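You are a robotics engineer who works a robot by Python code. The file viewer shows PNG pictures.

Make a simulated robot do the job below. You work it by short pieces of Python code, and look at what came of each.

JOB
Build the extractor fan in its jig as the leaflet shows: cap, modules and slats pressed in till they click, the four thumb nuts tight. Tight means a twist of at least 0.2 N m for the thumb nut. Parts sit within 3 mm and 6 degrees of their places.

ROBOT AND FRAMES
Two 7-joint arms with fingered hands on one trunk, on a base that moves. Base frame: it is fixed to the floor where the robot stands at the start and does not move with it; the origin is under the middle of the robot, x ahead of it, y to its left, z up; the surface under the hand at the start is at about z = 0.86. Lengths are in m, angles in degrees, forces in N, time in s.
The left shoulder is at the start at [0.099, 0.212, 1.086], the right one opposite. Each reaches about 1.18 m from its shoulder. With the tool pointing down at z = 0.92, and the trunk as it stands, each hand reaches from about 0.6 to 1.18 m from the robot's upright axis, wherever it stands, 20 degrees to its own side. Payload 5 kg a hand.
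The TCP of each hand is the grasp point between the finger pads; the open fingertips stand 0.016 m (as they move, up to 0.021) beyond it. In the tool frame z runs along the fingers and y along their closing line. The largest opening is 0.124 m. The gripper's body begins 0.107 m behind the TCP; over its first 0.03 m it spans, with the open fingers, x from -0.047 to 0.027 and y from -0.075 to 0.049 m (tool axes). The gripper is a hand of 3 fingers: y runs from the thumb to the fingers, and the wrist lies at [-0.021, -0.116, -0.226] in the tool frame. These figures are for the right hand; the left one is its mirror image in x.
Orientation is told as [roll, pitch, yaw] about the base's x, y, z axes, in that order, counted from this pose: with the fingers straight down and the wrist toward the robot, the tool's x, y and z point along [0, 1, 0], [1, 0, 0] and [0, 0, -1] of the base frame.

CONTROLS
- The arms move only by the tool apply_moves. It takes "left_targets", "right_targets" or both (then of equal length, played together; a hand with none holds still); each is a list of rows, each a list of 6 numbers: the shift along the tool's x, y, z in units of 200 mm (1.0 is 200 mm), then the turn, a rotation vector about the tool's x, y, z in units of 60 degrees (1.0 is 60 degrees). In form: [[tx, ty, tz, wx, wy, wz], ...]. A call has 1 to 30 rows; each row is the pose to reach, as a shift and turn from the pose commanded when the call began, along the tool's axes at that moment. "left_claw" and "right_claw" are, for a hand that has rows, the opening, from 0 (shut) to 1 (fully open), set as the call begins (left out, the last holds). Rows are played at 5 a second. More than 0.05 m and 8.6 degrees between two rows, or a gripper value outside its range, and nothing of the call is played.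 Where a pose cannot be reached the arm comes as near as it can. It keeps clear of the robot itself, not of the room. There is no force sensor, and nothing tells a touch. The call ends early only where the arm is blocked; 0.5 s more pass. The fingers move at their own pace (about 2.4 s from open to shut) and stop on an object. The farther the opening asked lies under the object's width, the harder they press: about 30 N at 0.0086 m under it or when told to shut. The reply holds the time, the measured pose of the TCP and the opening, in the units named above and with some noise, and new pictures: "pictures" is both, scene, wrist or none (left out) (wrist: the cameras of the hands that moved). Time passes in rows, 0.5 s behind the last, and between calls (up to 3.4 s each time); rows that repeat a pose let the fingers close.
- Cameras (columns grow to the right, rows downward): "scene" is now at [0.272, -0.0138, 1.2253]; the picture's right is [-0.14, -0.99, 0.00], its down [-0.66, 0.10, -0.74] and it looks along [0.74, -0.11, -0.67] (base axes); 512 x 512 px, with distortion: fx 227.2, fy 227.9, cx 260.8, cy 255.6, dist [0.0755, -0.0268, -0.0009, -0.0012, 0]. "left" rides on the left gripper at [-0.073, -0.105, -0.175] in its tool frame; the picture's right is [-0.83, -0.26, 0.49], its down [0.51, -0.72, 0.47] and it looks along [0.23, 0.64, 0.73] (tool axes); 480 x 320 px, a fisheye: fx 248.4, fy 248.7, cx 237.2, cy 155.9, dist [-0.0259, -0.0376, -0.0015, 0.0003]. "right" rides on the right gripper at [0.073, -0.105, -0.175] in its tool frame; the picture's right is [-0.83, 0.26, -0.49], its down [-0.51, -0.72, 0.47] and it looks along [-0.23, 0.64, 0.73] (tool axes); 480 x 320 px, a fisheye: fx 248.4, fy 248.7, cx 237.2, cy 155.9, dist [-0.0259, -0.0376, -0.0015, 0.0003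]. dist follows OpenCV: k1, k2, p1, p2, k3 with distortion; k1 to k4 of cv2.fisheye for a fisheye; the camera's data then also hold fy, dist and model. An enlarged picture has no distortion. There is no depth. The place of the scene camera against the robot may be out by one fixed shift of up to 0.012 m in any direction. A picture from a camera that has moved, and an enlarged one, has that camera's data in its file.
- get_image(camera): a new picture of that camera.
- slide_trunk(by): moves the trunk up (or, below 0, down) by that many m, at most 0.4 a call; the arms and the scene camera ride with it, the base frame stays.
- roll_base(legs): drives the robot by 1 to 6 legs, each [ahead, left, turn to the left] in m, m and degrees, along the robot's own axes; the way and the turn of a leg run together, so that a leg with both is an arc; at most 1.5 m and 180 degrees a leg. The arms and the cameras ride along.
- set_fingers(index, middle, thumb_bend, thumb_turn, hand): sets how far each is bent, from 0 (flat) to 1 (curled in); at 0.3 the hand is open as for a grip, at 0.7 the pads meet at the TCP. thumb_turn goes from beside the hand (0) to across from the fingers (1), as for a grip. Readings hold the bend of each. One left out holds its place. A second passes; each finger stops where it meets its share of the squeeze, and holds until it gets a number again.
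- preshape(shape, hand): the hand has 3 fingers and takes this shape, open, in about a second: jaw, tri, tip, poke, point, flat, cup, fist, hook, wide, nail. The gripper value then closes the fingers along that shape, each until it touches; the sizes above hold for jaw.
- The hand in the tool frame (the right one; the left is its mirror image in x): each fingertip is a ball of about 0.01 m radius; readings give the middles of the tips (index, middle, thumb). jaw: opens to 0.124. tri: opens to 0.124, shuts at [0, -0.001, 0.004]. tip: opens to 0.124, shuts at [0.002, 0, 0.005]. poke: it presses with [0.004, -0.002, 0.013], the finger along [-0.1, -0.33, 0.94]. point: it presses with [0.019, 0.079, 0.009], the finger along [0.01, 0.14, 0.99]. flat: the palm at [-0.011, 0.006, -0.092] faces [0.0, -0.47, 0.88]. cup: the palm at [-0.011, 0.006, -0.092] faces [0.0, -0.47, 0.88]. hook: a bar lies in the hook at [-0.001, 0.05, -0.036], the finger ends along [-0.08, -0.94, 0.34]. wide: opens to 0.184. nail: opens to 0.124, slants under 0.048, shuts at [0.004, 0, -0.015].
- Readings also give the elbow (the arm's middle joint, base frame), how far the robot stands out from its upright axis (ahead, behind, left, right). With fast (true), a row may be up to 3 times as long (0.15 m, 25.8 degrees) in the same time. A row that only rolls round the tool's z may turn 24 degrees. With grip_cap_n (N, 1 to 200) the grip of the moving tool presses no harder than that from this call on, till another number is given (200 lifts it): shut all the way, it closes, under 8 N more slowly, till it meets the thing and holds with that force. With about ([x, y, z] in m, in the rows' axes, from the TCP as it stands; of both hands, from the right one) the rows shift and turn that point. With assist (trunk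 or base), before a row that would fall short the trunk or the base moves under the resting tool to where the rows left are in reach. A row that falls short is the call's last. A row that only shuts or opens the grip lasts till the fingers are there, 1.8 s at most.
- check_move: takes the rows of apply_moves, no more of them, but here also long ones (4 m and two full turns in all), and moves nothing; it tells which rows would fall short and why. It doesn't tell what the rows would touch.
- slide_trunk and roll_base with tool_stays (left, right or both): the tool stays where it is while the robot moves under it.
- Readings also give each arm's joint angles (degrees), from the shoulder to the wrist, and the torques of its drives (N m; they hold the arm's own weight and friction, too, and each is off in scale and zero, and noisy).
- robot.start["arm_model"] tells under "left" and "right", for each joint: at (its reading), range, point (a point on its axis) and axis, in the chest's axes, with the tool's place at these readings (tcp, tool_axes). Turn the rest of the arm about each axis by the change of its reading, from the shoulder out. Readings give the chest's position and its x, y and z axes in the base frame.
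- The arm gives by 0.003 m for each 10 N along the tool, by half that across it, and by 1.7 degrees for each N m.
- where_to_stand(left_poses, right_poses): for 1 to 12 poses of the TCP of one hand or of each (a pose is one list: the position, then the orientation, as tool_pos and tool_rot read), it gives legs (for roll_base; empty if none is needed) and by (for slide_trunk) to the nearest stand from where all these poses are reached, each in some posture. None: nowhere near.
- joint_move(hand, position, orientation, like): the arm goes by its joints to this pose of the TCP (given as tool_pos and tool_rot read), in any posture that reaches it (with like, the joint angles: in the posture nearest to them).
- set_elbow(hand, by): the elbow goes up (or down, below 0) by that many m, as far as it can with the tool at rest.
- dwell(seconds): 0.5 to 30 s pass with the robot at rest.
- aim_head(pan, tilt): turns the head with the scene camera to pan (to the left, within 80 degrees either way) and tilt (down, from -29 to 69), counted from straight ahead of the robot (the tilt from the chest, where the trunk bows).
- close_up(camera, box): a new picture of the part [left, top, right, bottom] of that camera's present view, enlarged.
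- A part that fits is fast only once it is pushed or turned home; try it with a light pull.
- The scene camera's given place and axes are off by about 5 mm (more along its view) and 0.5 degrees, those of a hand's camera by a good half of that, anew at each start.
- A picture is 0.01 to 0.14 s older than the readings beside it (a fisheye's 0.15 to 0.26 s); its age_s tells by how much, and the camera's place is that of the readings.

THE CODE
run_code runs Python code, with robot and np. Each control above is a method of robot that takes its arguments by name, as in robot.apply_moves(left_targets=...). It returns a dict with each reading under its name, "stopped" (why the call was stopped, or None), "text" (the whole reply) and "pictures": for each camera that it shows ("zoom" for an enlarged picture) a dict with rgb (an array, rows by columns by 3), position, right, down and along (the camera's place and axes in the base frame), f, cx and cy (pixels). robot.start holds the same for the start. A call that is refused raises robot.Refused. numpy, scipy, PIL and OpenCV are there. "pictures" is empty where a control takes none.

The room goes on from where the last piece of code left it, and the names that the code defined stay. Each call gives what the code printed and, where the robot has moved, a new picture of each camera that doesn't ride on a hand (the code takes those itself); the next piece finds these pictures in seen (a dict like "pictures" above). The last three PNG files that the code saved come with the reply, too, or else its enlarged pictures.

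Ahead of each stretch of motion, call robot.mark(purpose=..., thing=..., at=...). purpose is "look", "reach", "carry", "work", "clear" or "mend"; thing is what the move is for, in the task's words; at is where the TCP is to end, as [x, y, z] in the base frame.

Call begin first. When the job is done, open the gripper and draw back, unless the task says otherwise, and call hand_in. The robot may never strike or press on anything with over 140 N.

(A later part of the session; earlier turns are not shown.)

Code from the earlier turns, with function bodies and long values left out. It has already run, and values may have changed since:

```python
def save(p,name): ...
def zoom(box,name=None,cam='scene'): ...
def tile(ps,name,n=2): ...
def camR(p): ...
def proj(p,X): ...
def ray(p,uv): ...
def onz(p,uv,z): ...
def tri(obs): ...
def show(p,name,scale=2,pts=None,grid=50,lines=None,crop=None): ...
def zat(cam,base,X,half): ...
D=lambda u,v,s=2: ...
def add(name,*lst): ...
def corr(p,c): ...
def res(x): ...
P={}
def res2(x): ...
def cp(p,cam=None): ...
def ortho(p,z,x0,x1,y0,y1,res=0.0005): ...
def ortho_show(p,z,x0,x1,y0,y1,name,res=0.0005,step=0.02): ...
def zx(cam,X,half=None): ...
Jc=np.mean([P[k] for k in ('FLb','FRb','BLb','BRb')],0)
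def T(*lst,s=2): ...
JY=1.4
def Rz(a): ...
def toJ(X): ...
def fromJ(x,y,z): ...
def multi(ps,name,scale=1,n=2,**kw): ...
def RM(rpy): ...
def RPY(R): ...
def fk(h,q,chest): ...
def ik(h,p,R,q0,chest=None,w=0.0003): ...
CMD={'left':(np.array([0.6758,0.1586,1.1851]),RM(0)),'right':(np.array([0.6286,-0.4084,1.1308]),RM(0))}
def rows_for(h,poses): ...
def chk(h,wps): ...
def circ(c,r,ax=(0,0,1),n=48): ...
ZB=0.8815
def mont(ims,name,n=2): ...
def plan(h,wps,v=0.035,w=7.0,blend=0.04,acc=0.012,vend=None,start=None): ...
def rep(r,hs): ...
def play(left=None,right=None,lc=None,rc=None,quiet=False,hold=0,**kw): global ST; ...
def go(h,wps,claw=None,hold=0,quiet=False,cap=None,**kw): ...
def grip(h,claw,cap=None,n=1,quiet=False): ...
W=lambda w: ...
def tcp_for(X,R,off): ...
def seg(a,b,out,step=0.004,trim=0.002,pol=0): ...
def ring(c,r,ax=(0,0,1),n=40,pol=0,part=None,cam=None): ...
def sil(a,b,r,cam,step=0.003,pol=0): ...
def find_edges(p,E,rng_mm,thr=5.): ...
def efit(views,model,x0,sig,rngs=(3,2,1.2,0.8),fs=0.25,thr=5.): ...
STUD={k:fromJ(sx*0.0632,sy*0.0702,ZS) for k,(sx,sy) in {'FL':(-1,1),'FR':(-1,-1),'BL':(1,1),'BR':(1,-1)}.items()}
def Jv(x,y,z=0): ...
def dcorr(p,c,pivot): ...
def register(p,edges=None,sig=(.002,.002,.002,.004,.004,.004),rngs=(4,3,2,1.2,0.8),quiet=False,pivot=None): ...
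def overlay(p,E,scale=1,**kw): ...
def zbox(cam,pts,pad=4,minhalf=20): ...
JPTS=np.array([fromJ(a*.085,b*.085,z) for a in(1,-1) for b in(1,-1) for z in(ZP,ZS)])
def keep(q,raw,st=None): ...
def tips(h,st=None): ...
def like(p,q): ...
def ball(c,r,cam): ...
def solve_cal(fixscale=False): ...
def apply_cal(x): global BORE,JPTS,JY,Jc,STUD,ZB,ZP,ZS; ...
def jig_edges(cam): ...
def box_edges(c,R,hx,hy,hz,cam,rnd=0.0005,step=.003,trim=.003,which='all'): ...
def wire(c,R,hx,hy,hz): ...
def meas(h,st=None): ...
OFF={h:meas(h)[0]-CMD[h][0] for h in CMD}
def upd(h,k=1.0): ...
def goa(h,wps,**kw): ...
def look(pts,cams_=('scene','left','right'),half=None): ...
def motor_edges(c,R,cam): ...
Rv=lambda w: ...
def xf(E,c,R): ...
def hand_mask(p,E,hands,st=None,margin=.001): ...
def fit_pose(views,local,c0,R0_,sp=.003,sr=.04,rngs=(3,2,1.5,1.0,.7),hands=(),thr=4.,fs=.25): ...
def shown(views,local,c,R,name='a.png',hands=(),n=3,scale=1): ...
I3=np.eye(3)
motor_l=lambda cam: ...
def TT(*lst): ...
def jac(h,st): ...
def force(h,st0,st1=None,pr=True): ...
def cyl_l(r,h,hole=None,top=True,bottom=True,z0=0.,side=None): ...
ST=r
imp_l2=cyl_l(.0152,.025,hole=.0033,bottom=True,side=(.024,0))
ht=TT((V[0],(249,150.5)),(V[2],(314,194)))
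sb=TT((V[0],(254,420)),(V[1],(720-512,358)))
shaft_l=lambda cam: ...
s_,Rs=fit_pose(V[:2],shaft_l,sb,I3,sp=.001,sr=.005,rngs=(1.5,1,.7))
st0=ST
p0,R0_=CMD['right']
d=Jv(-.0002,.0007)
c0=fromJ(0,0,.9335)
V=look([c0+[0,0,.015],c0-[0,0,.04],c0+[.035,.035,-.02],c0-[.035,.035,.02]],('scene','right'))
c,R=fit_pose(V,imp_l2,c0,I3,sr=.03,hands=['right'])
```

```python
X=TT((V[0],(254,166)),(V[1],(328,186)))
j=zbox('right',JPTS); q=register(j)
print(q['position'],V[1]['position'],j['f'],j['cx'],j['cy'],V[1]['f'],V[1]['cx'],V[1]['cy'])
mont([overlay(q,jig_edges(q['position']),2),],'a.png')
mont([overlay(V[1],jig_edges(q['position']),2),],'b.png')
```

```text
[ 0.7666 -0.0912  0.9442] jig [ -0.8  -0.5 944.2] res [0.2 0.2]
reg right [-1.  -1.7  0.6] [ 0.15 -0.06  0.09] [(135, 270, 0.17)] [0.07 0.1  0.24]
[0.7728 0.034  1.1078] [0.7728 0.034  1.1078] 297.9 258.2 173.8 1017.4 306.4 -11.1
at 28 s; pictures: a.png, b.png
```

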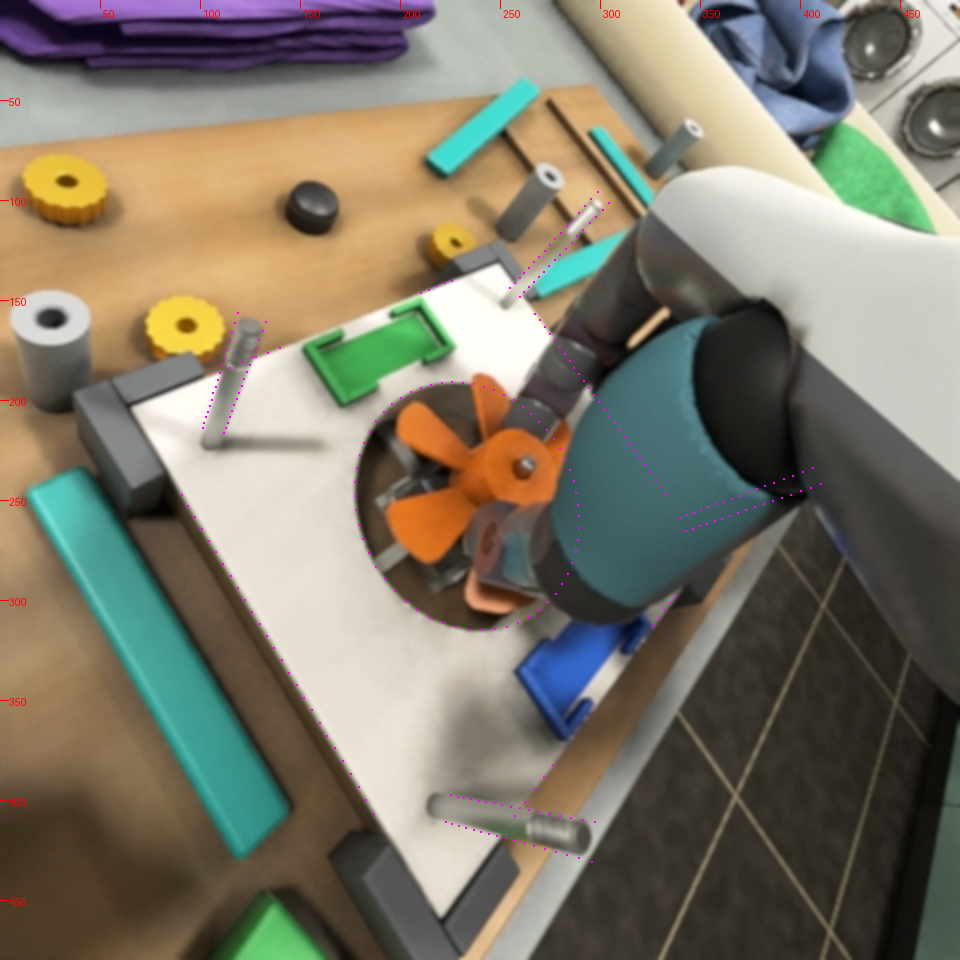

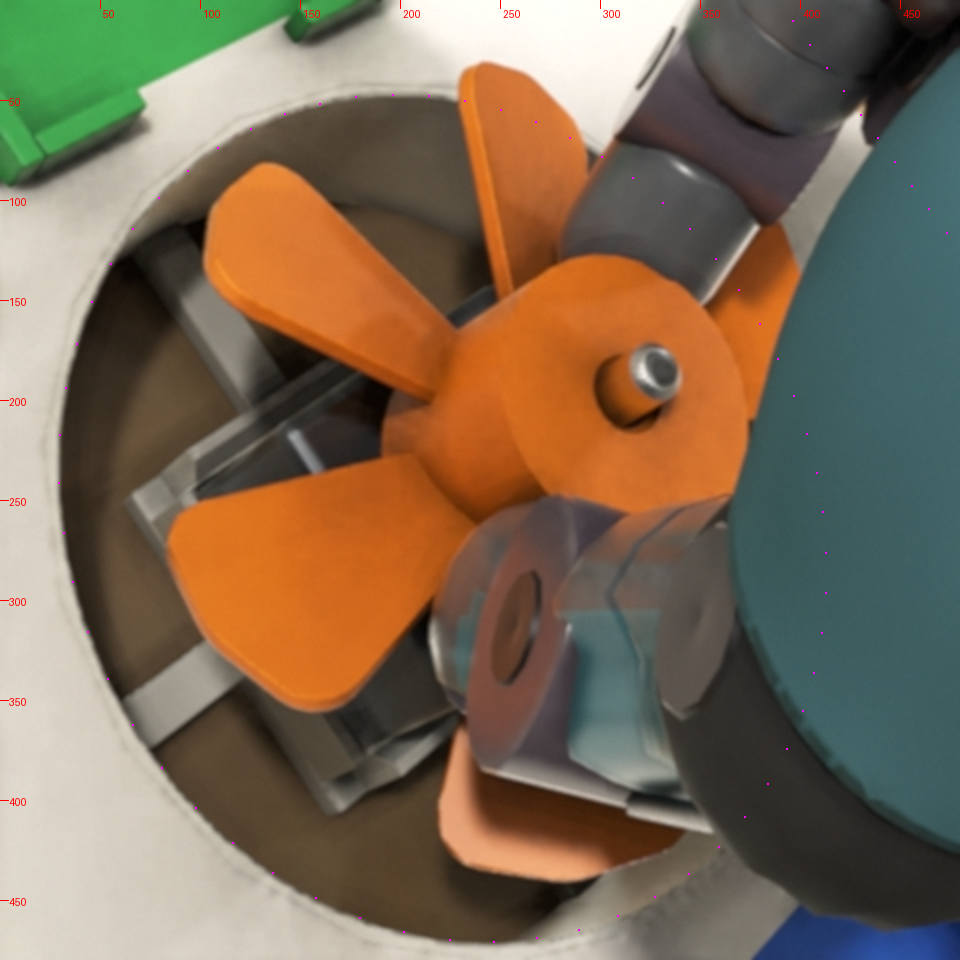

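```python
SHAFT=X.copy()
qs=register(zbox('scene',JPTS)); ql=register(zbox('left',JPTS))
a=[like(zbox('right',[P['cap'],P['nutB3'],P['spR2']],pad=18),q),like(zbox('right',[P['nutB1'],P['nutB2'],P['spL']],pad=25),q),like(zbox('left',[P['cap'],P['nutB1'],P['nutB2'],P['spL']],pad=12),ql),like(zbox('scene',[P['cap'],P['nutB1']],pad=8),qs)]
L=[circ(P['cap']-[0,0,.0043],.0121),circ([*P['cap'][:2],ZB],.0121)]+[circ(P[k],.0128) for k in('nutB1','nutB2','nutB3')]+[circ(P[k],.009) for k in('spL','spR2','spR1')]
mont([show(p,None,1,lines=L) for p in a],'a.png'); BK=a
```

```text
reg scene [-0.6  0.6  1. ] [-0.07  0.04  0.1 ] [(205, 270, 0.1)] [0.27 0.05 0.19]
reg left [0.2 1.5 0.3] [0.03 0.15 0.19] [(143, 270, 0.15)] [0.11 0.2  0.29]
at 28 s; pictures: a.png
```

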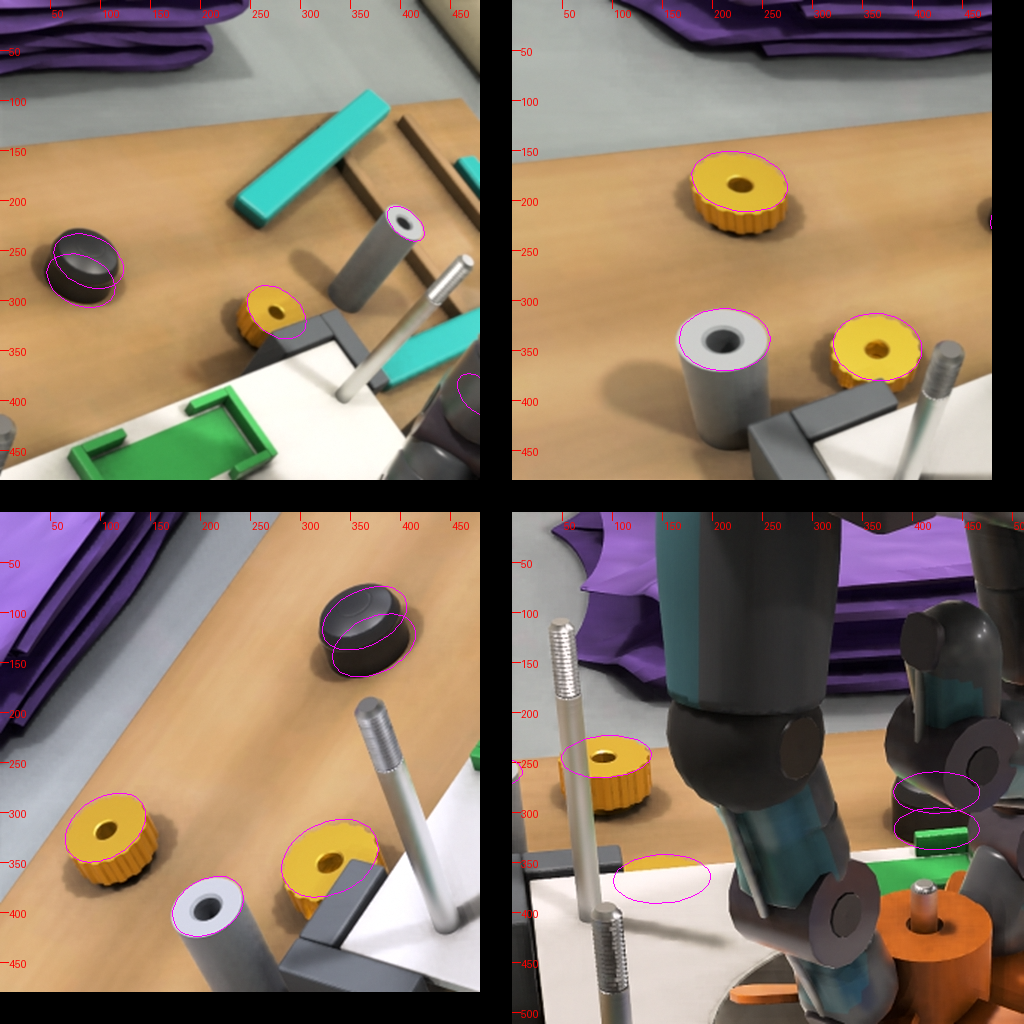

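```python
def on_tool_x(p,uv,h,x,st=None):
    pos,R=meas(h,st); o,d=ray(p,uv); o=R.T@(o-pos); d=R.T@d; return o+d*(x-o[0])/d[0]
pos,R=meas('right')
z=like(zbox('scene',[pos+R@[0,-.11,-.16],pos+R@[0,.09,0.02],pos+R@[0,.09,-.16]],pad=5),qs)
L=[]
for y in np.arange(-.1,.101,.02): L.append([pos+R@[-.012,y,0.02],pos+R@[-.012,y,-.16]])
for zz in np.arange(-.16,.021,.02): L.append([pos+R@[-.012,-.1,zz],pos+R@[-.012,.1,zz]])
show(z,'a.png',2,lines=L,pts=[pos+R@[-.012,0,0]],grid=0)
```

```text
at 28 s; pictures: a.png
```

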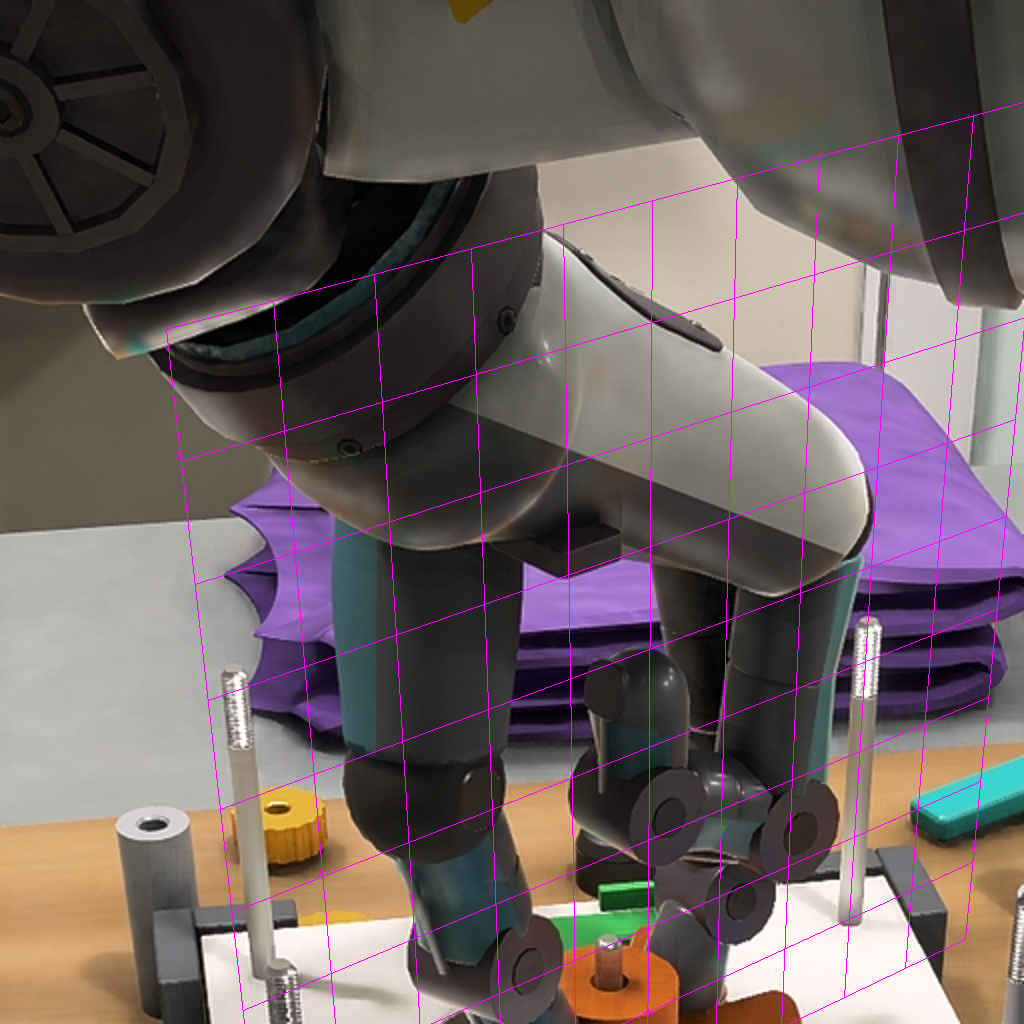

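```python
for n,uv,x_ in(('thIP',(527,968),-.013),('thMCP',(482,800),-.016),('midDIP',(668,818),-.024),('midPIP',(802,830),-.025),('idxDIP',(741,903),-.009),('thback',(332,600),0),('thfront',(522,600),0),('knuckle',(870,510),-.02),('palm',(565,575),-.01)):
    print(n,on_tool_x(z,D(*uv),'right',x_))
```

```text
thIP [-0.013  -0.0335 -0.0239]
thMCP [-0.016  -0.0455 -0.0653]
midDIP [-0.024  -0.0057 -0.0514]
midPIP [-0.025   0.0306 -0.0368]
idxDIP [-0.009   0.0291 -0.014 ]
thback [ 0.     -0.0649 -0.1039]
thfront [ 0.     -0.0217 -0.092 ]
knuckle [-0.02    0.0502 -0.0963]
palm [-0.01   -0.0194 -0.0992]
at 28 s; pictures: none, as the robot has not moved
```

```python
def hand_spheres(h,shape,w):
    ty=w/2+.0105; k=np.clip((ty-.022)/.05,-.3,1); S=[]
    def chain(pts):
        for (a,ra),(b,rb) in zip(pts[:-1],pts[1:]):
            for t in np.linspace(0,1,4): S.append([*(np.array(a)*(1-t)+np.array(b)*t),ra*(1-t)+rb*t])
    chain([((0,-ty-.003,.011),.006),((0,-ty,.004),.0105),((0,-ty-.012+.009*k,-.024),.0135),((0,-.0455-.016*k,-.065),.017),((0,-.043,-.105),.022)])
    xs={'jaw':(.008,-.016),'tri':(.012,-.012),'tip':(.002,),'nail':(.003,)}[shape]
    for x in xs: chain([((x,ty+.003,.011),.0055),((x,ty,.005),.0095),((x+.002*(len(xs)==1),ty+.008-.004*k,-.014),.0115),((x+.004*(len(xs)==1),ty+.02-.015*k,-.038),.0125),((.01 if x>0 else -.014,.04,-.088),.015)])
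    if len(xs)==1: chain([((-.014,.04,-.088),.015),((-.013,.031,-.037),.0125),((-.013,-.006,-.048),.0115),((-.013,-.005,-.065),.01)])
    for x in(-.017,.01): chain([((x,.035,-.095),.02),((x,-.05,-.135),.028)])
    chain([((-.01,-.06,-.16),.042),((-.021,-.116,-.226),.055)]); chain([((.03,-.09,-.18),.012),((.073,-.105,-.18),.022)])
    S=np.array(S)
    if h=='left': S[:,0]*=-1
    return S
ENV={}
def ebox(n,c,yaw,hx,hy,hz): ENV[n]=('b',np.array(c,float),Rz(yaw) if np.isscalar(yaw) else yaw,np.array([hx,hy,hz]))
def ecyl(n,top,r,h): ENV[n]=('c',np.array(top,float),r,h)
def sdf(o,X):
    if o[0]=='b':
        q=np.abs((X-o[1])@o[2])-o[3]
    else:
        q=np.c_[np.hypot(*(X[:,:2]-o[1][:2]).T)-o[2],np.abs(X[:,2]-(o[1][2]-o[3]/2))-o[3]/2]
    return np.linalg.norm(np.maximum(q,0),axis=1)+np.minimum(q.max(1),0)
def clear(h,poses,shape,w,skip=(),top=4,extra=None):
    S=hand_spheres(h,shape,w); out={}
    if extra is not None: S=np.vstack([S,extra])
    for i,(p,R) in enumerate(poses):
        X=np.array(p)+S[:,:3]@RM(R).T
        for n,o in ENV.items():
            if n in skip: continue
            d=sdf(o,X)-S[:,3]; j=d.argmin()
            if n not in out or d[j]<out[n][0]: out[n]=(d[j],i,S[j,:3].round(3))
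    l=sorted(out.items(),key=lambda kv:kv[1][0])[:top]
    return '; '.join('%s %.1f (row %d, %s)'%(n,v[0]*1000,v[1],v[2]) for n,v in l)
ebox('board',[.81,-.087,ZB-.006],JY,.168,.348,.006); ebox('plate',Jc-[0,0,.002],JY,.085,.085,.002)
for k,X in STUD.items(): ecyl('stud'+k,X,.003,.074)
for a in(1,-1):
    for b in(1,-1):
        ebox('blkx%d%d'%(a,b),fromJ(a*.091,b*.0745,ZB+.018),JY,.0055,.0155,.018); ebox('blky%d%d'%(a,b),fromJ(a*.0785,b*.091,ZB+.018),JY,.018,.0055,.018)
for k in('spL','spR1','spR2','spR3'): ecyl(k,P[k],.009,.049)
for k in('nutFL','nutB1','nutB2','nutB3'): ecyl(k,P[k],.0128,.0135)
P['cap']=np.array([.923,-.1177,.8885]); ecyl('cap',P['cap'],.012,.0157)
ecyl('hub',fromJ(0,0,.935),.0152,.025); ecyl('blades',fromJ(0,0,.924),.043,.015)
ebox('basket',[.9,-.72,.91],0,.3,.22,.05); ebox('cloth',[1.16,-.16,.88],0,.12,.15,.025); ebox('leaflet',[1.08,.4,1.0],0,.06,.28,.17)
gr=np.mean([P['gr_'+q] for q in('BL','BR','FR','FL')],0); bl=np.mean([P['bl_'+q] for q in('BL','BR','FR','FL')],0); print(gr,bl)
ebox('green',[*gr[:2],ZB+.0093],10.1,.025,.01,.0093); ebox('blue',[*bl[:2],ZB+.0093],63.9,.025,.01,.0093)
YC=-58
gc=tcp_for([*P['cap'][:2],ZB+.0178],YC,[.001,0,0]); p0,R0_=CMD['right']; OFF['right']=np.array([0,-.0005,0.])
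pl=plan('right',[(p0+[0,0,.015],R0_,.005),([p0[0],p0[1],1.02],R0_),([gc[0],gc[1],1.03],YC),(gc+[0,0,.022]-OFF['right'],YC,.02)],blend=.045)
print(len(pl),clear('right',pl,'tip',.040,skip=('blades',)))
print(clear('right',[(gc,YC)],'tip',.040))
robot.mark(purpose='clear',thing='impeller',at=list(p0))
grip('right',W(.041),quiet=True)
robot.mark(purpose='reach',thing='cap',at=list(gc))
play(right=pl,hold=1)
Vc=[cp(zbox('scene',[P['cap']],minhalf=14)),cp(zbox('right',[P['cap']],minhalf=40))]
mont([show(p,None,1,lines=[circ(P['cap']-[0,0,.0043],.0121),circ([*P['cap'][:2],ZB],.0121)]+[ball(t,.01,p['position']) for t in tips('right')]) for p in Vc],'a.png')
```

```text
[0.6856 0.025  0.8915] [ 0.6911 -0.2478  0.8914]
17 hub 4.3 (row 0, [ 0.    -0.03   0.004]); plate 13.3 (row 0, [ 0.    -0.034  0.011]); cap 16.8 (row 16, [0.002 0.03  0.005]); board 22.8 (row 16, [ 0.    -0.034  0.011])
board 0.8 (row 0, [ 0.    -0.034  0.011]); cap 8.0 (row 0, [ 0.    -0.03   0.004]); nutB2 31.5 (row 0, [ 0.    -0.037 -0.015]); plate 35.5 (row 0, [ 0.    -0.041 -0.024])
right pos [ 0.9212 -0.1202  0.9139] rot [0.0, -0.1, -57.8] err mm [-1.  -2.5  1.3] deg [-0.1 -0.1  0.2] w 0.038 tips [[0.0014, 0.0307, 0.0049], [-0.0128, -0.0055, -0.0565], [0.0003, -0.0308, 0.0039]]
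   q [140.7, 21.7, -107.3, 76.9, -108.7, 95.2, -69.2] tq [44.35, -0.55, 14.0, -4.25, -1.09, 0.45, 0.34]
t 33.0 stopped None chest [0.0825, 0.0, 1.0994]
at 33 s; pictures: scene, a.png
```

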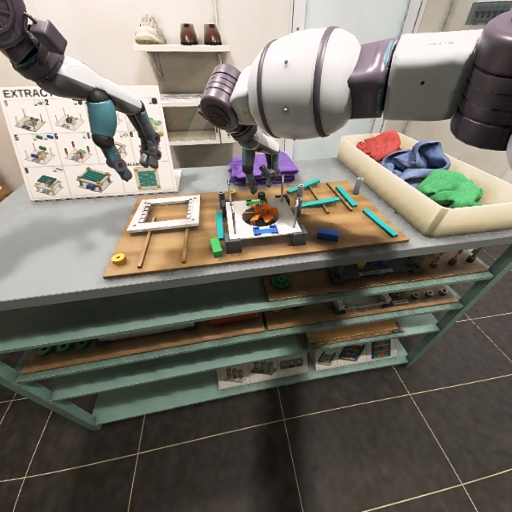

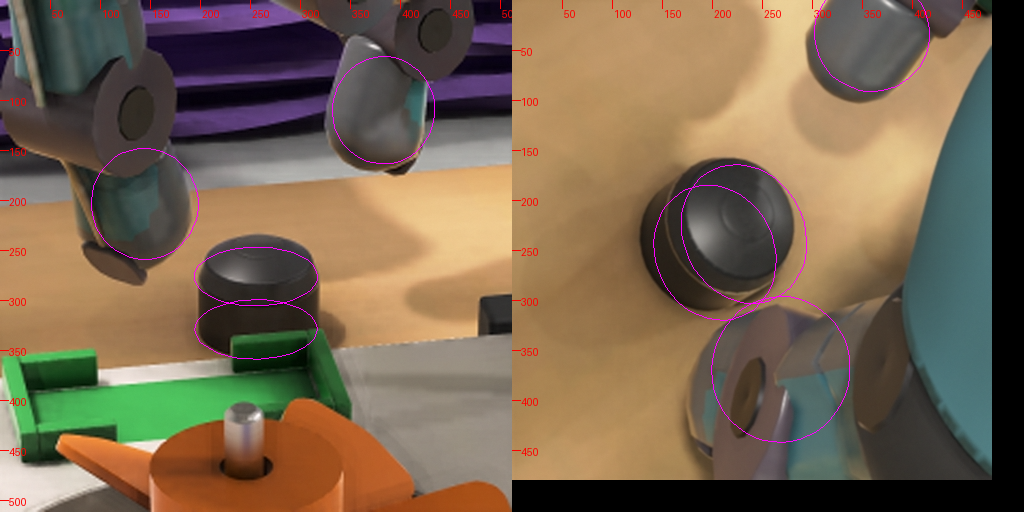

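```python
cap_l=lambda cam:np.vstack([sil([0,0,-.015],[0,0,-.005],.0121,cam,step=.001),ring([0,0,-.0157],.0121,n=40,cam=cam,part='near'),ring([0,0,-.0012],.0108,n=40,cam=cam,part='far')])
c,R=fit_pose(Vc[1:],cap_l,P['cap']+[.0024,.0011,0],I3,sp=np.array([.003,.003,.0003]),sr=.001)
shown(Vc[1:],cap_l,c,R)
pos,Rh=meas('right'); print('tool',Rh.T@(c-pos))
tgt=tcp_for([c[0],c[1],ZB+.0183],YC,[.001,0,0]); d=tgt-pos; print(d)
p0,R0_=CMD['right']
go('right',[(p0+[d[0],d[1],-.008],R0_),(p0+d,R0_)],v=.006,blend=.003,claw=W(.035),hold=1)
Vc=[cp(zbox('scene',[P['cap']],minhalf=14)),cp(zbox('right',[P['cap']],minhalf=40))]
c,R=fit_pose(Vc[1:],cap_l,c,I3,sp=np.array([.003,.003,.0003]),sr=.001,hands=['right']); pos,Rh=meas('right'); print('tool',Rh.T@(c-pos))
mont([show(p,None,1,lines=[circ(c-[0,0,.0043],.0121),circ([*c[:2],ZB],.0121)]+[ball(t,.01,p['position']) for t in tips('right')]) for p in Vc],'b.png')
```

```text
fit [ 0.9257 -0.1163  0.8884] shift mm [ 0.3  0.3 -0.1] xyz deg [-0. -0. -0.] [(51, 52)] sd [0.09 0.21 0.29] [0.1 0.1 0.1]
tool [ 0.0059 -0.0009  0.0255]
[ 0.0037  0.0033 -0.0228]
right pos [ 0.9252 -0.1162  0.8917] rot [0.0, -0.2, -58.0] err mm [-0.6 -1.8  1.9] deg [-0.2 -0.1  0. ] w 0.0346 tips [[0.0012, 0.0266, 0.0053], [-0.0128, -0.0055, -0.0565], [-0.0003, -0.03, 0.0037]]
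   q [139.1, 21.0, -107.8, 76.0, -109.6, 94.1, -68.5] tq [44.59, 0.3, 14.34, -4.08, -1.01, 0.45, 0.26]
t 34.4 stopped None chest [0.0826, 0.0, 1.0993]
fit [ 0.9248 -0.1177  0.8883] shift mm [-1.  -1.4 -0.1] xyz deg [-0. -0. -0.] [(44, 50)] sd [0.1  0.23 0.29] [0.1 0.1 0.1]
tool [-0.0012  0.001   0.0034]
at 34 s; pictures: scene, a.png, b.png
```

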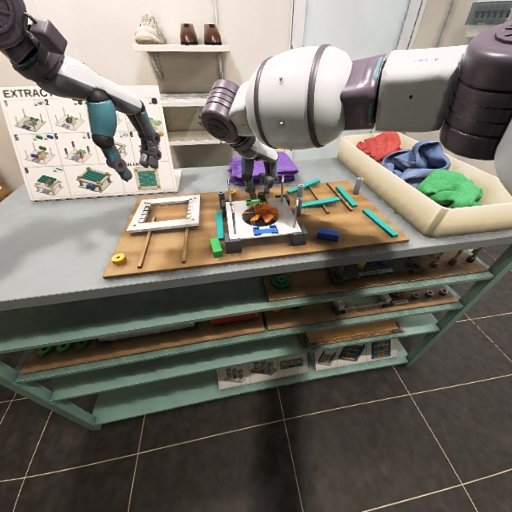

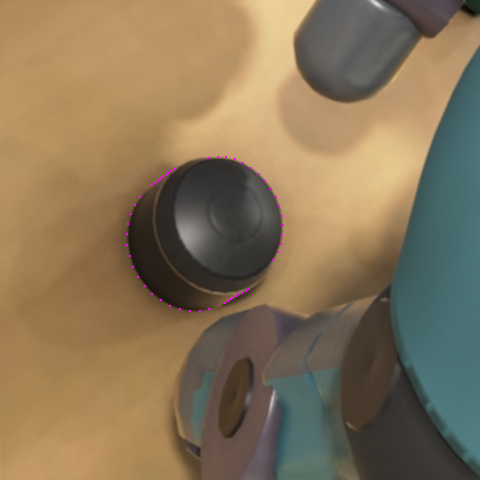

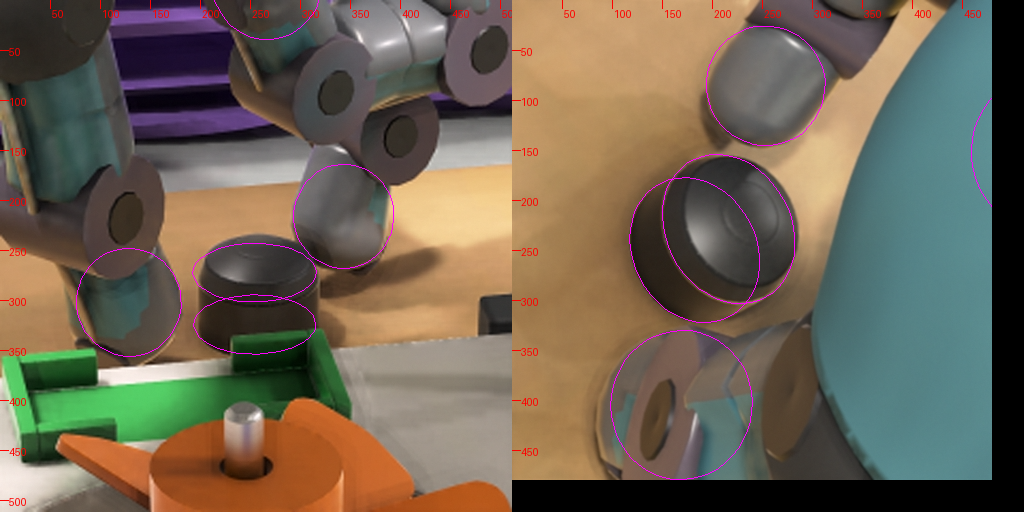

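```python
p0,R0_=CMD['right']; st0=ST
play(right=[(p0+R0_@[-.0015,.0015,.0013],R0_)]*4,rc=W(.012),grip_cap_n=12)
force('right',st0)
Vc=[cp(zbox('scene',[P['cap']],minhalf=14)),cp(zbox('right',[P['cap']],minhalf=40))]
c,R=fit_pose(Vc[1:],cap_l,c,I3,sp=np.array([.003,.003,.0003]),sr=.001,hands=['right']); pos,Rh=meas('right'); coff=Rh.T@(c-pos); print('tool',coff)
mont([show(p,None,1,lines=[circ(c-[0,0,.0043],.0121),circ([*c[:2],ZB],.0121)]+[ball(t,.01,p['position']) for t in tips('right')]) for p in Vc],'b.png')
```

```text
right pos [ 0.9243 -0.1176  0.8877] rot [0.0, -0.2, -58.0] err mm [-1.  -1.2 -0.8] deg [-0.2 -0.1  0. ] w 0.0199 tips [[0.0019, 0.0194, 0.0047], [-0.0131, -0.0046, -0.0629], [-0.0009, -0.0187, 0.0028]]
   q [139.0, 21.2, -107.8, 76.2, -109.7, 93.9, -68.4] tq [44.04, -0.79, 14.01, -4.78, -0.92, 0.69, 0.33]
t 35.7 stopped None chest [0.0824, 0.0001, 1.0994]
force on hand [0.5 0.3 0.2] resid [-0.3  -1.24 -0.14 -0.79  0.    0.11  0.1 ]
fit [ 0.924  -0.1158  0.8883] shift mm [-0.7  1.9 -0. ] xyz deg [ 0. -0.  0.] [(27, 33)] sd [0.15 0.26 0.29] [0.1 0.1 0.1]
tool [ 0.0007 -0.0016 -0.0006]
at 36 s; pictures: scene, b.png
```

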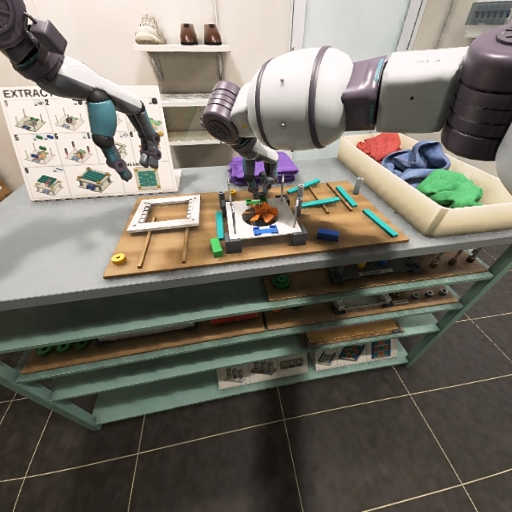

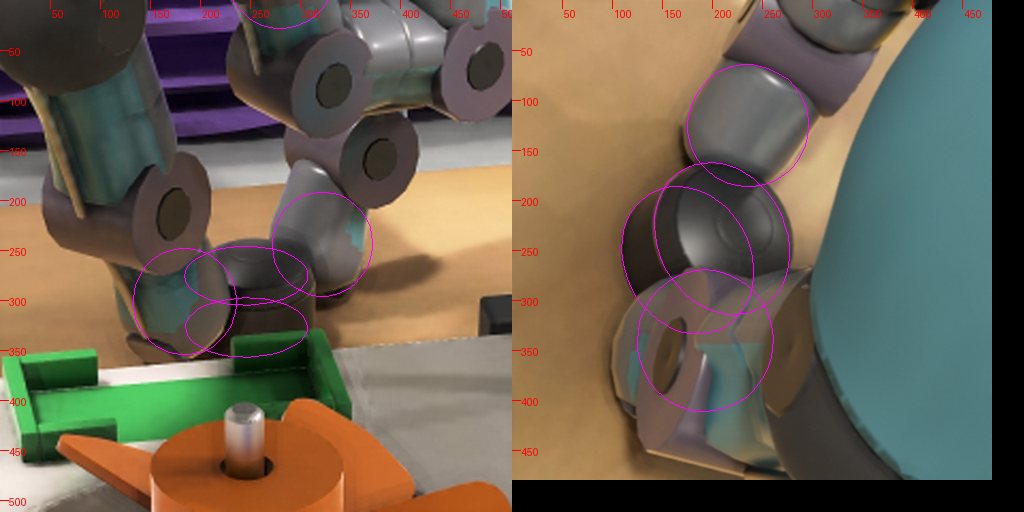

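```python
coff=np.array([.001,-.0005,.001]); OFF['right']=np.array([-.0005,-.001,0.0005])
h1=tcp_for([*SHAFT[:2],.944+.005+.0157],YC,coff); p0,R0_=CMD['right']
robot.mark(purpose='carry',thing='cap',at=list(h1-[0,0,.014]))
pl=plan('right',[(p0+[0,0,.016],R0_,.008),([p0[0],p0[1],1.015],R0_),(np.r_[h1[:2],1.02]-OFF['right'],YC),(h1-OFF['right'],YC,.012)],blend=.045)
ENV.pop('cap'); print(len(pl),clear('right',pl,'tip',.024))
play(right=pl,hold=2)
c0=meas('right')[0]+meas('right')[1]@coff
V=look([c0+[0,0,.01],c0-[0,0,.04],c0+[.02,.02,-.02],c0-[.02,.02,.02]],half=14)
mont([show(p,None,1,lines=[circ(c0-[0,0,.0043],.0121),circ(c0-[0,0,.0157],.0121),circ(SHAFT,.003)]) for p in V],'a.png',n=3)
```

```text
15 board 6.5 (row 0, [ 0.    -0.026  0.011]); hub 15.8 (row 14, [ 0.    -0.026  0.011]); blades 24.2 (row 14, [ 0.    -0.026  0.011]); nutB2 40.1 (row 0, [ 0.    -0.03  -0.015])
right pos [ 0.7657 -0.0912  0.9653] rot [0.0, -0.2, -58.0] err mm [-0.8 -0.   0.1] deg [-0.2 -0.1  0. ] w 0.0202 tips [[0.0028, 0.0187, 0.0045], [-0.0131, -0.0032, -0.0708], [0.001, -0.0197, 0.0032]]
   q [147.3, 28.3, -104.0, 102.7, -101.8, 105.9, -53.3] tq [37.43, -1.0, 15.15, -4.95, -0.96, 0.83, 0.31]
t 39.2 stopped None chest [0.0826, 0.0006, 1.0984]
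reg scene [-0.6  0.6  0.9] [-0.06  0.03  0.1 ] [(212, 270, 0.09)] [0.26 0.05 0.18]
reg left [0.3 1.7 0.2] [0.04 0.19 0.21] [(169, 270, 0.13)] [0.11 0.2  0.29]
reg right [ 0.1 -1.3 -2.3] [ 0.04 -0.19  0.22] [(155, 270, 0.17)] [0.07 0.11 0.26]
at 39 s; pictures: scene, a.png
```

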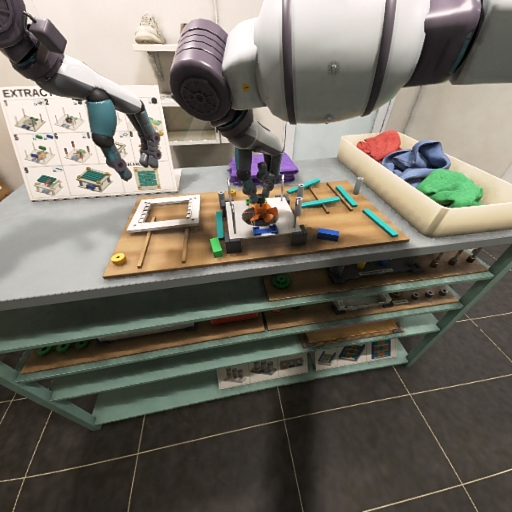

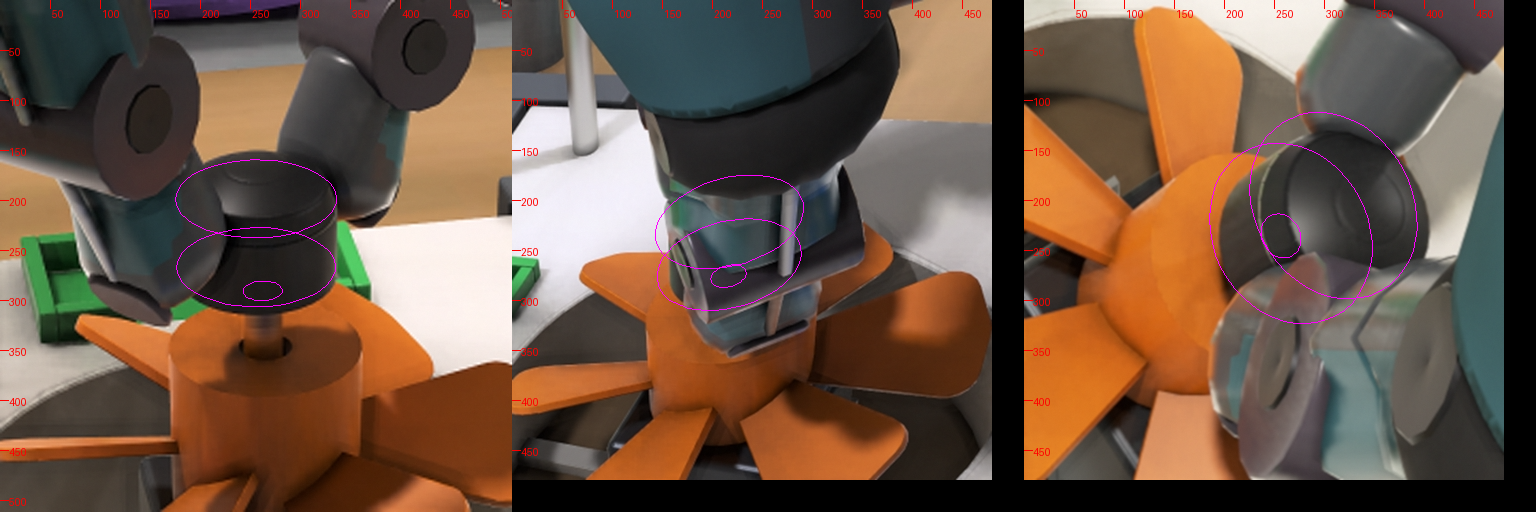

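```python
cap_l2=lambda cam:np.vstack([cap_l(cam),ring([0,0,-.0046],.012,n=40,cam=cam,part='near')])
Vs=[V[0],V[2]]
c,R=fit_pose(Vs,cap_l2,c0+[-.0025,0,0],I3,sr=.04,hands=['right'],thr=2.5); b=c-R[:,2]*.0157; print('bottom-shaft',(b-SHAFT)*1000)
mont([show(p,None,2,lines=[circ(c-R[:,2]*.0046,.0121,R[:,2]),circ(b,.0121,R[:,2]),circ(c,.005,R[:,2]),circ(SHAFT-[0,0,.009],.003)],crop=(120,80,440,400)) for p in Vs],'a.png',n=3)
```

```text
fit [ 0.7635 -0.0898  0.9646] shift mm [-0.3  0.5  0.3] xyz deg [-0.4 -1.   0. ] [(40, 45), (35, 36)] sd [0.15 0.16 0.11] [1.  0.7 2.3]
bottom-shaft [-2.7788  1.3834  4.6301]
at 39 s; pictures: a.png
```

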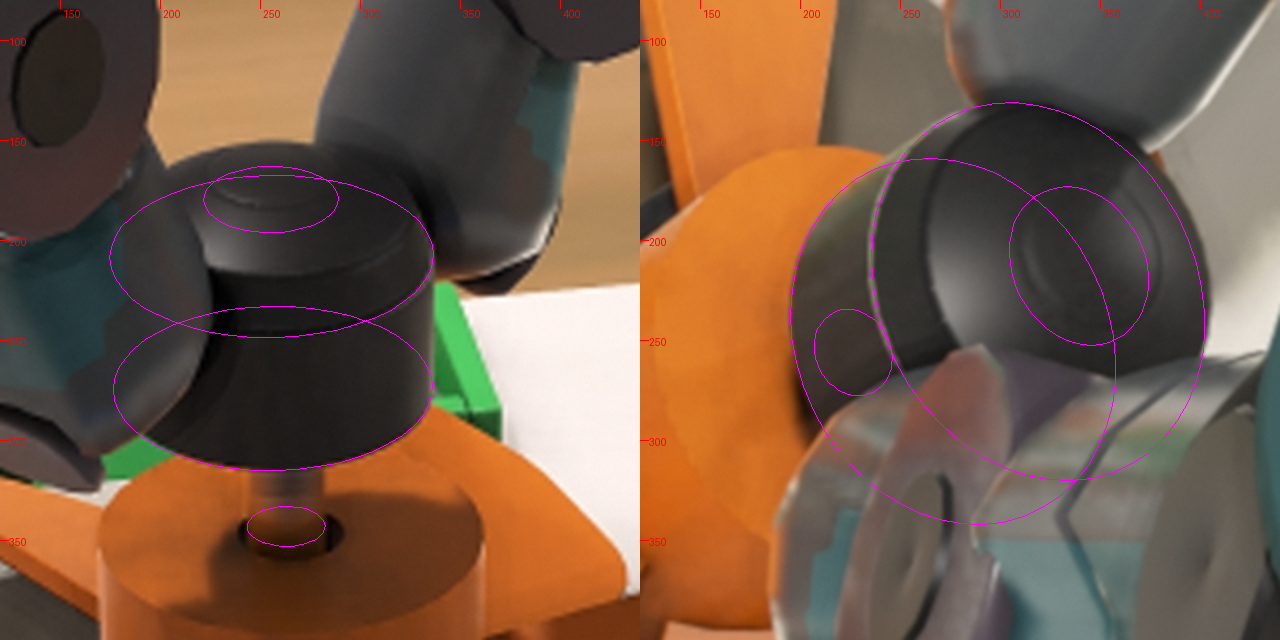

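```python
p0,R0_=CMD['right']; st0=ST; d=np.array([.0028,-.0014,0])
go('right',[(p0+d+[0,0,-.0025],R0_)],v=.002,hold=2)
c0=c+d+[0,0,-.0025]
V=look([c0+[0,0,.01],c0-[0,0,.04],c0+[.02,.02,-.02],c0-[.02,.02,.02]],('scene','right'),half=14)
c,R=fit_pose(V,cap_l2,c0,I3,sr=.03,hands=['right'],thr=2.5); b=c-R[:,2]*.0157; print('bottom-shaft',(b-SHAFT)*1000)
mont([show(p,None,1,lines=[circ(c-R[:,2]*.0046,.0121,R[:,2]),circ(b,.0121,R[:,2]),circ(fromJ(-.0008,-.0005,.935),.0152)]) for p in V],'a.png',n=3)
```

```text
right pos [ 0.7684 -0.0927  0.9641] rot [0.0, -0.2, -58.0] err mm [-0.9 -0.1  1.4] deg [-0.2 -0.1  0. ] w 0.0202 tips [[0.0028, 0.0187, 0.0045], [-0.0131, -0.0032, -0.0708], [0.001, -0.0197, 0.0032]]
   q [147.1, 28.4, -104.1, 102.4, -102.1, 105.6, -53.6] tq [38.27, -1.42, 14.98, -4.51, -0.91, 0.84, 0.35]
t 40.3 stopped None chest [0.0826, 0.0006, 1.0984]
reg scene [-0.6  0.6  0.9] [-0.07  0.03  0.1 ] [(212, 270, 0.09)] [0.26 0.05 0.18]
reg right [-0.8 -1.5 -2.1] [ 0.02 -0.14  0.11] [(160, 270, 0.17)] [0.07 0.1  0.24]
fit [ 0.7665 -0.0913  0.9623] shift mm [ 0.2 -0.2  0.2] xyz deg [-0.3 -1.2 -0. ] [(41, 46), (35, 37)] sd [0.14 0.15 0.11] [0.9 0.6 1.7]
bottom-shaft [ 0.2396 -0.1673  2.3234]
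at 40 s; pictures: scene, a.png
```

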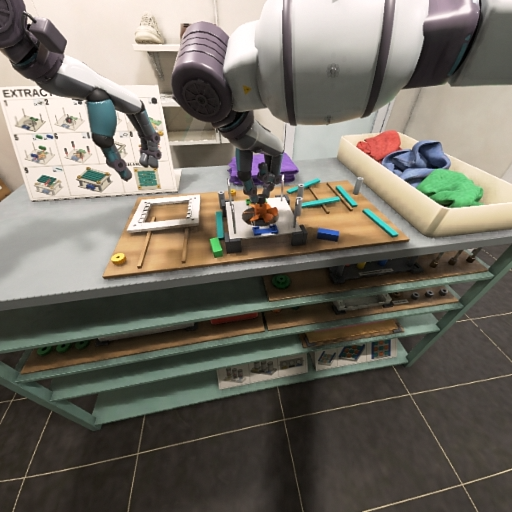

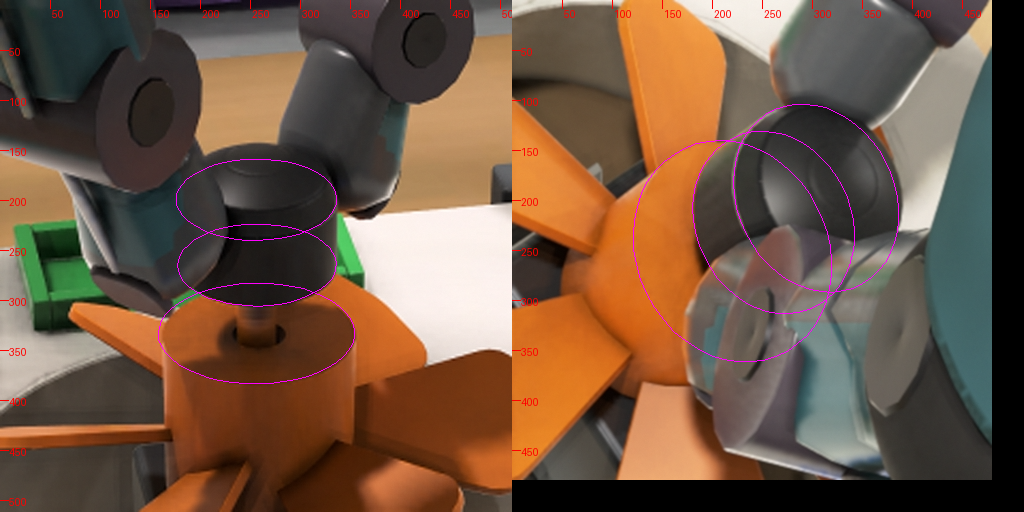

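```python
p0,R0_=CMD['right']; st0=ST
robot.mark(purpose='work',thing='cap',at=list(meas('right')[0]-[0,0,.012]))
go('right',[(p0+[0,0,-.013],R0_)],v=.0025,hold=1,cap=22)
force('right',st0)
c0=c+[0,0,-.010]
V=look([c0+[0,0,.01],c0-[0,0,.04],c0+[.02,.02,-.02],c0-[.02,.02,.02]],('scene','right'),half=14)
c,R=fit_pose(V,cap_l2,c0,I3,sr=.03,hands=['right'],thr=2.5); b=c-R[:,2]*.0157; print('bottom-shaft',(b-SHAFT)*1000)
mont([show(p,None,1,lines=[circ(c-R[:,2]*.0046,.0121,R[:,2]),circ(b,.0121,R[:,2]),circ(fromJ(-.0008,-.0005,.935),.0152)]) for p in V],'a.png',n=3)
```

```text
right pos [ 0.7683 -0.0924  0.952 ] rot [0.1, -0.1, -57.9] err mm [-1.   0.2  2.3] deg [-0.  -0.1  0.1] w 0.0179 tips [[0.0034, 0.0181, 0.0046], [-0.0125, -0.0023, -0.0707], [0.001, -0.0197, 0.0032]]
   q [147.2, 28.3, -105.2, 102.7, -102.2, 104.6, -53.0] tq [33.43, -0.58, 11.72, -3.97, -0.27, 0.75, 0.08]
t 41.8 stopped None chest [0.0823, -0.0011, 1.0964]
force on hand [0.2 1.5 7. ] resid [-0.1   0.31  0.14 -0.2  -0.04 -0.05 -0.16]
reg scene [-0.5  0.7  0.9] [-0.06  0.04  0.05] [(215, 270, 0.08)] [0.26 0.05 0.18]
reg right [ 0.3 -1.1 -1. ] [ 0.09 -0.07  0.02] [(154, 270, 0.18)] [0.07 0.11 0.24]
fit [ 0.7667 -0.0915  0.9518] shift mm [ 0.2 -0.2 -0.4] xyz deg [-0.3 -0.7 -0. ] [(34, 46), (36, 38)] sd [0.15 0.17 0.12] [0.9 0.6 1.7]
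bottom-shaft [ 0.3041 -0.3698 -8.1152]
at 42 s; pictures: scene, a.png
```

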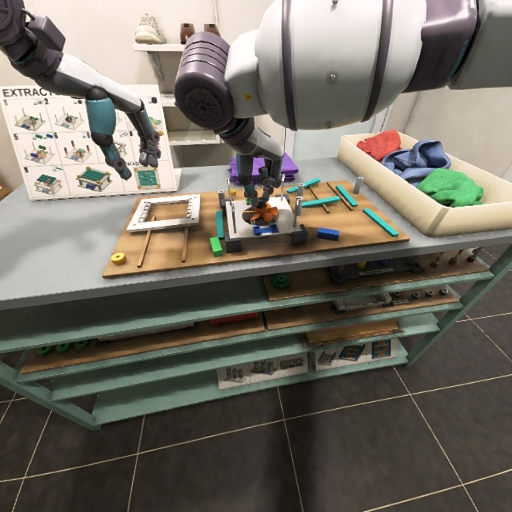

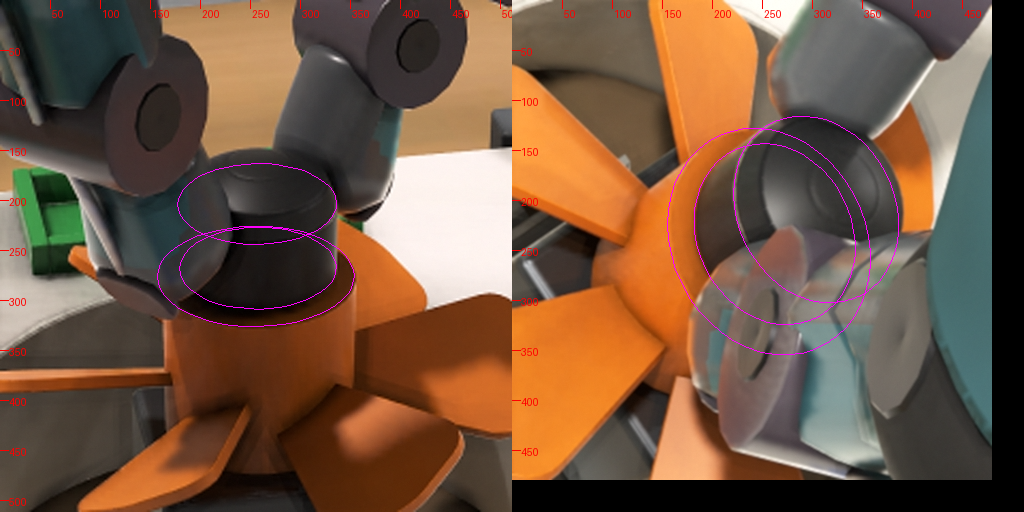

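```python
p0,R0_=CMD['right']
go('right',[(p0+[0,0,-.006],R0_)],v=.002,hold=1,cap=30,claw=0)
force('right',st0)
c0=c+[0,0,-.001]
V=look([c0+[0,0,.01],c0-[0,0,.04],c0+[.02,.02,-.02],c0-[.02,.02,.02]],('scene','right'),half=14)
c,R=fit_pose(V,cap_l2,c0,I3,sr=.03,hands=['right'],thr=2.5); b=c-R[:,2]*.0157; print('bottom-shaft',(b-SHAFT)*1000)
mont([show(p,None,1,lines=[circ(c-R[:,2]*.0046,.0121,R[:,2]),circ(b,.0121,R[:,2]),circ(fromJ(-.0008,-.0005,.935),.0152)]) for p in V],'a.png',n=3)
```

```text
right pos [ 0.7699 -0.0911  0.9519] rot [0.3, -0.2, -57.7] err mm [0.6 1.5 8.2] deg [-0.  -0.4  0.3] w 0.0156 tips [[0.0035, 0.0148, 0.0043], [-0.0125, -0.0023, -0.0707], [-0.0038, -0.0195, 0.0029]]
   q [147.1, 28.3, -105.2, 102.6, -102.5, 104.3, -53.2] tq [28.77, -0.53, 8.63, -2.21, 0.95, 0.89, 0.06]
t 42.9 stopped None chest [0.0821, -0.0009, 1.0964]
force on hand [ 2.6  2.4 13.5] resid [-0.1   0.34  0.12  0.01  0.03 -0.01  0.03]
reg scene [-0.4  0.9  0.9] [-0.06  0.05  0.01] [(212, 270, 0.09)] [0.26 0.05 0.18]
reg right [ 0.8  0.3 -1.1] [ 0.09 -0.23  0.07] [(154, 270, 0.18)] [0.07 0.11 0.25]
fit [ 0.7655 -0.0908  0.9513] shift mm [-1.2  0.7  0.5] xyz deg [-1.  -0.5  0. ] [(33, 42), (37, 40)] sd [0.16 0.17 0.12] [0.9 0.7 1.7]
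bottom-shaft [-0.9208  0.1389 -8.5994]
at 43 s; pictures: scene, a.png
```

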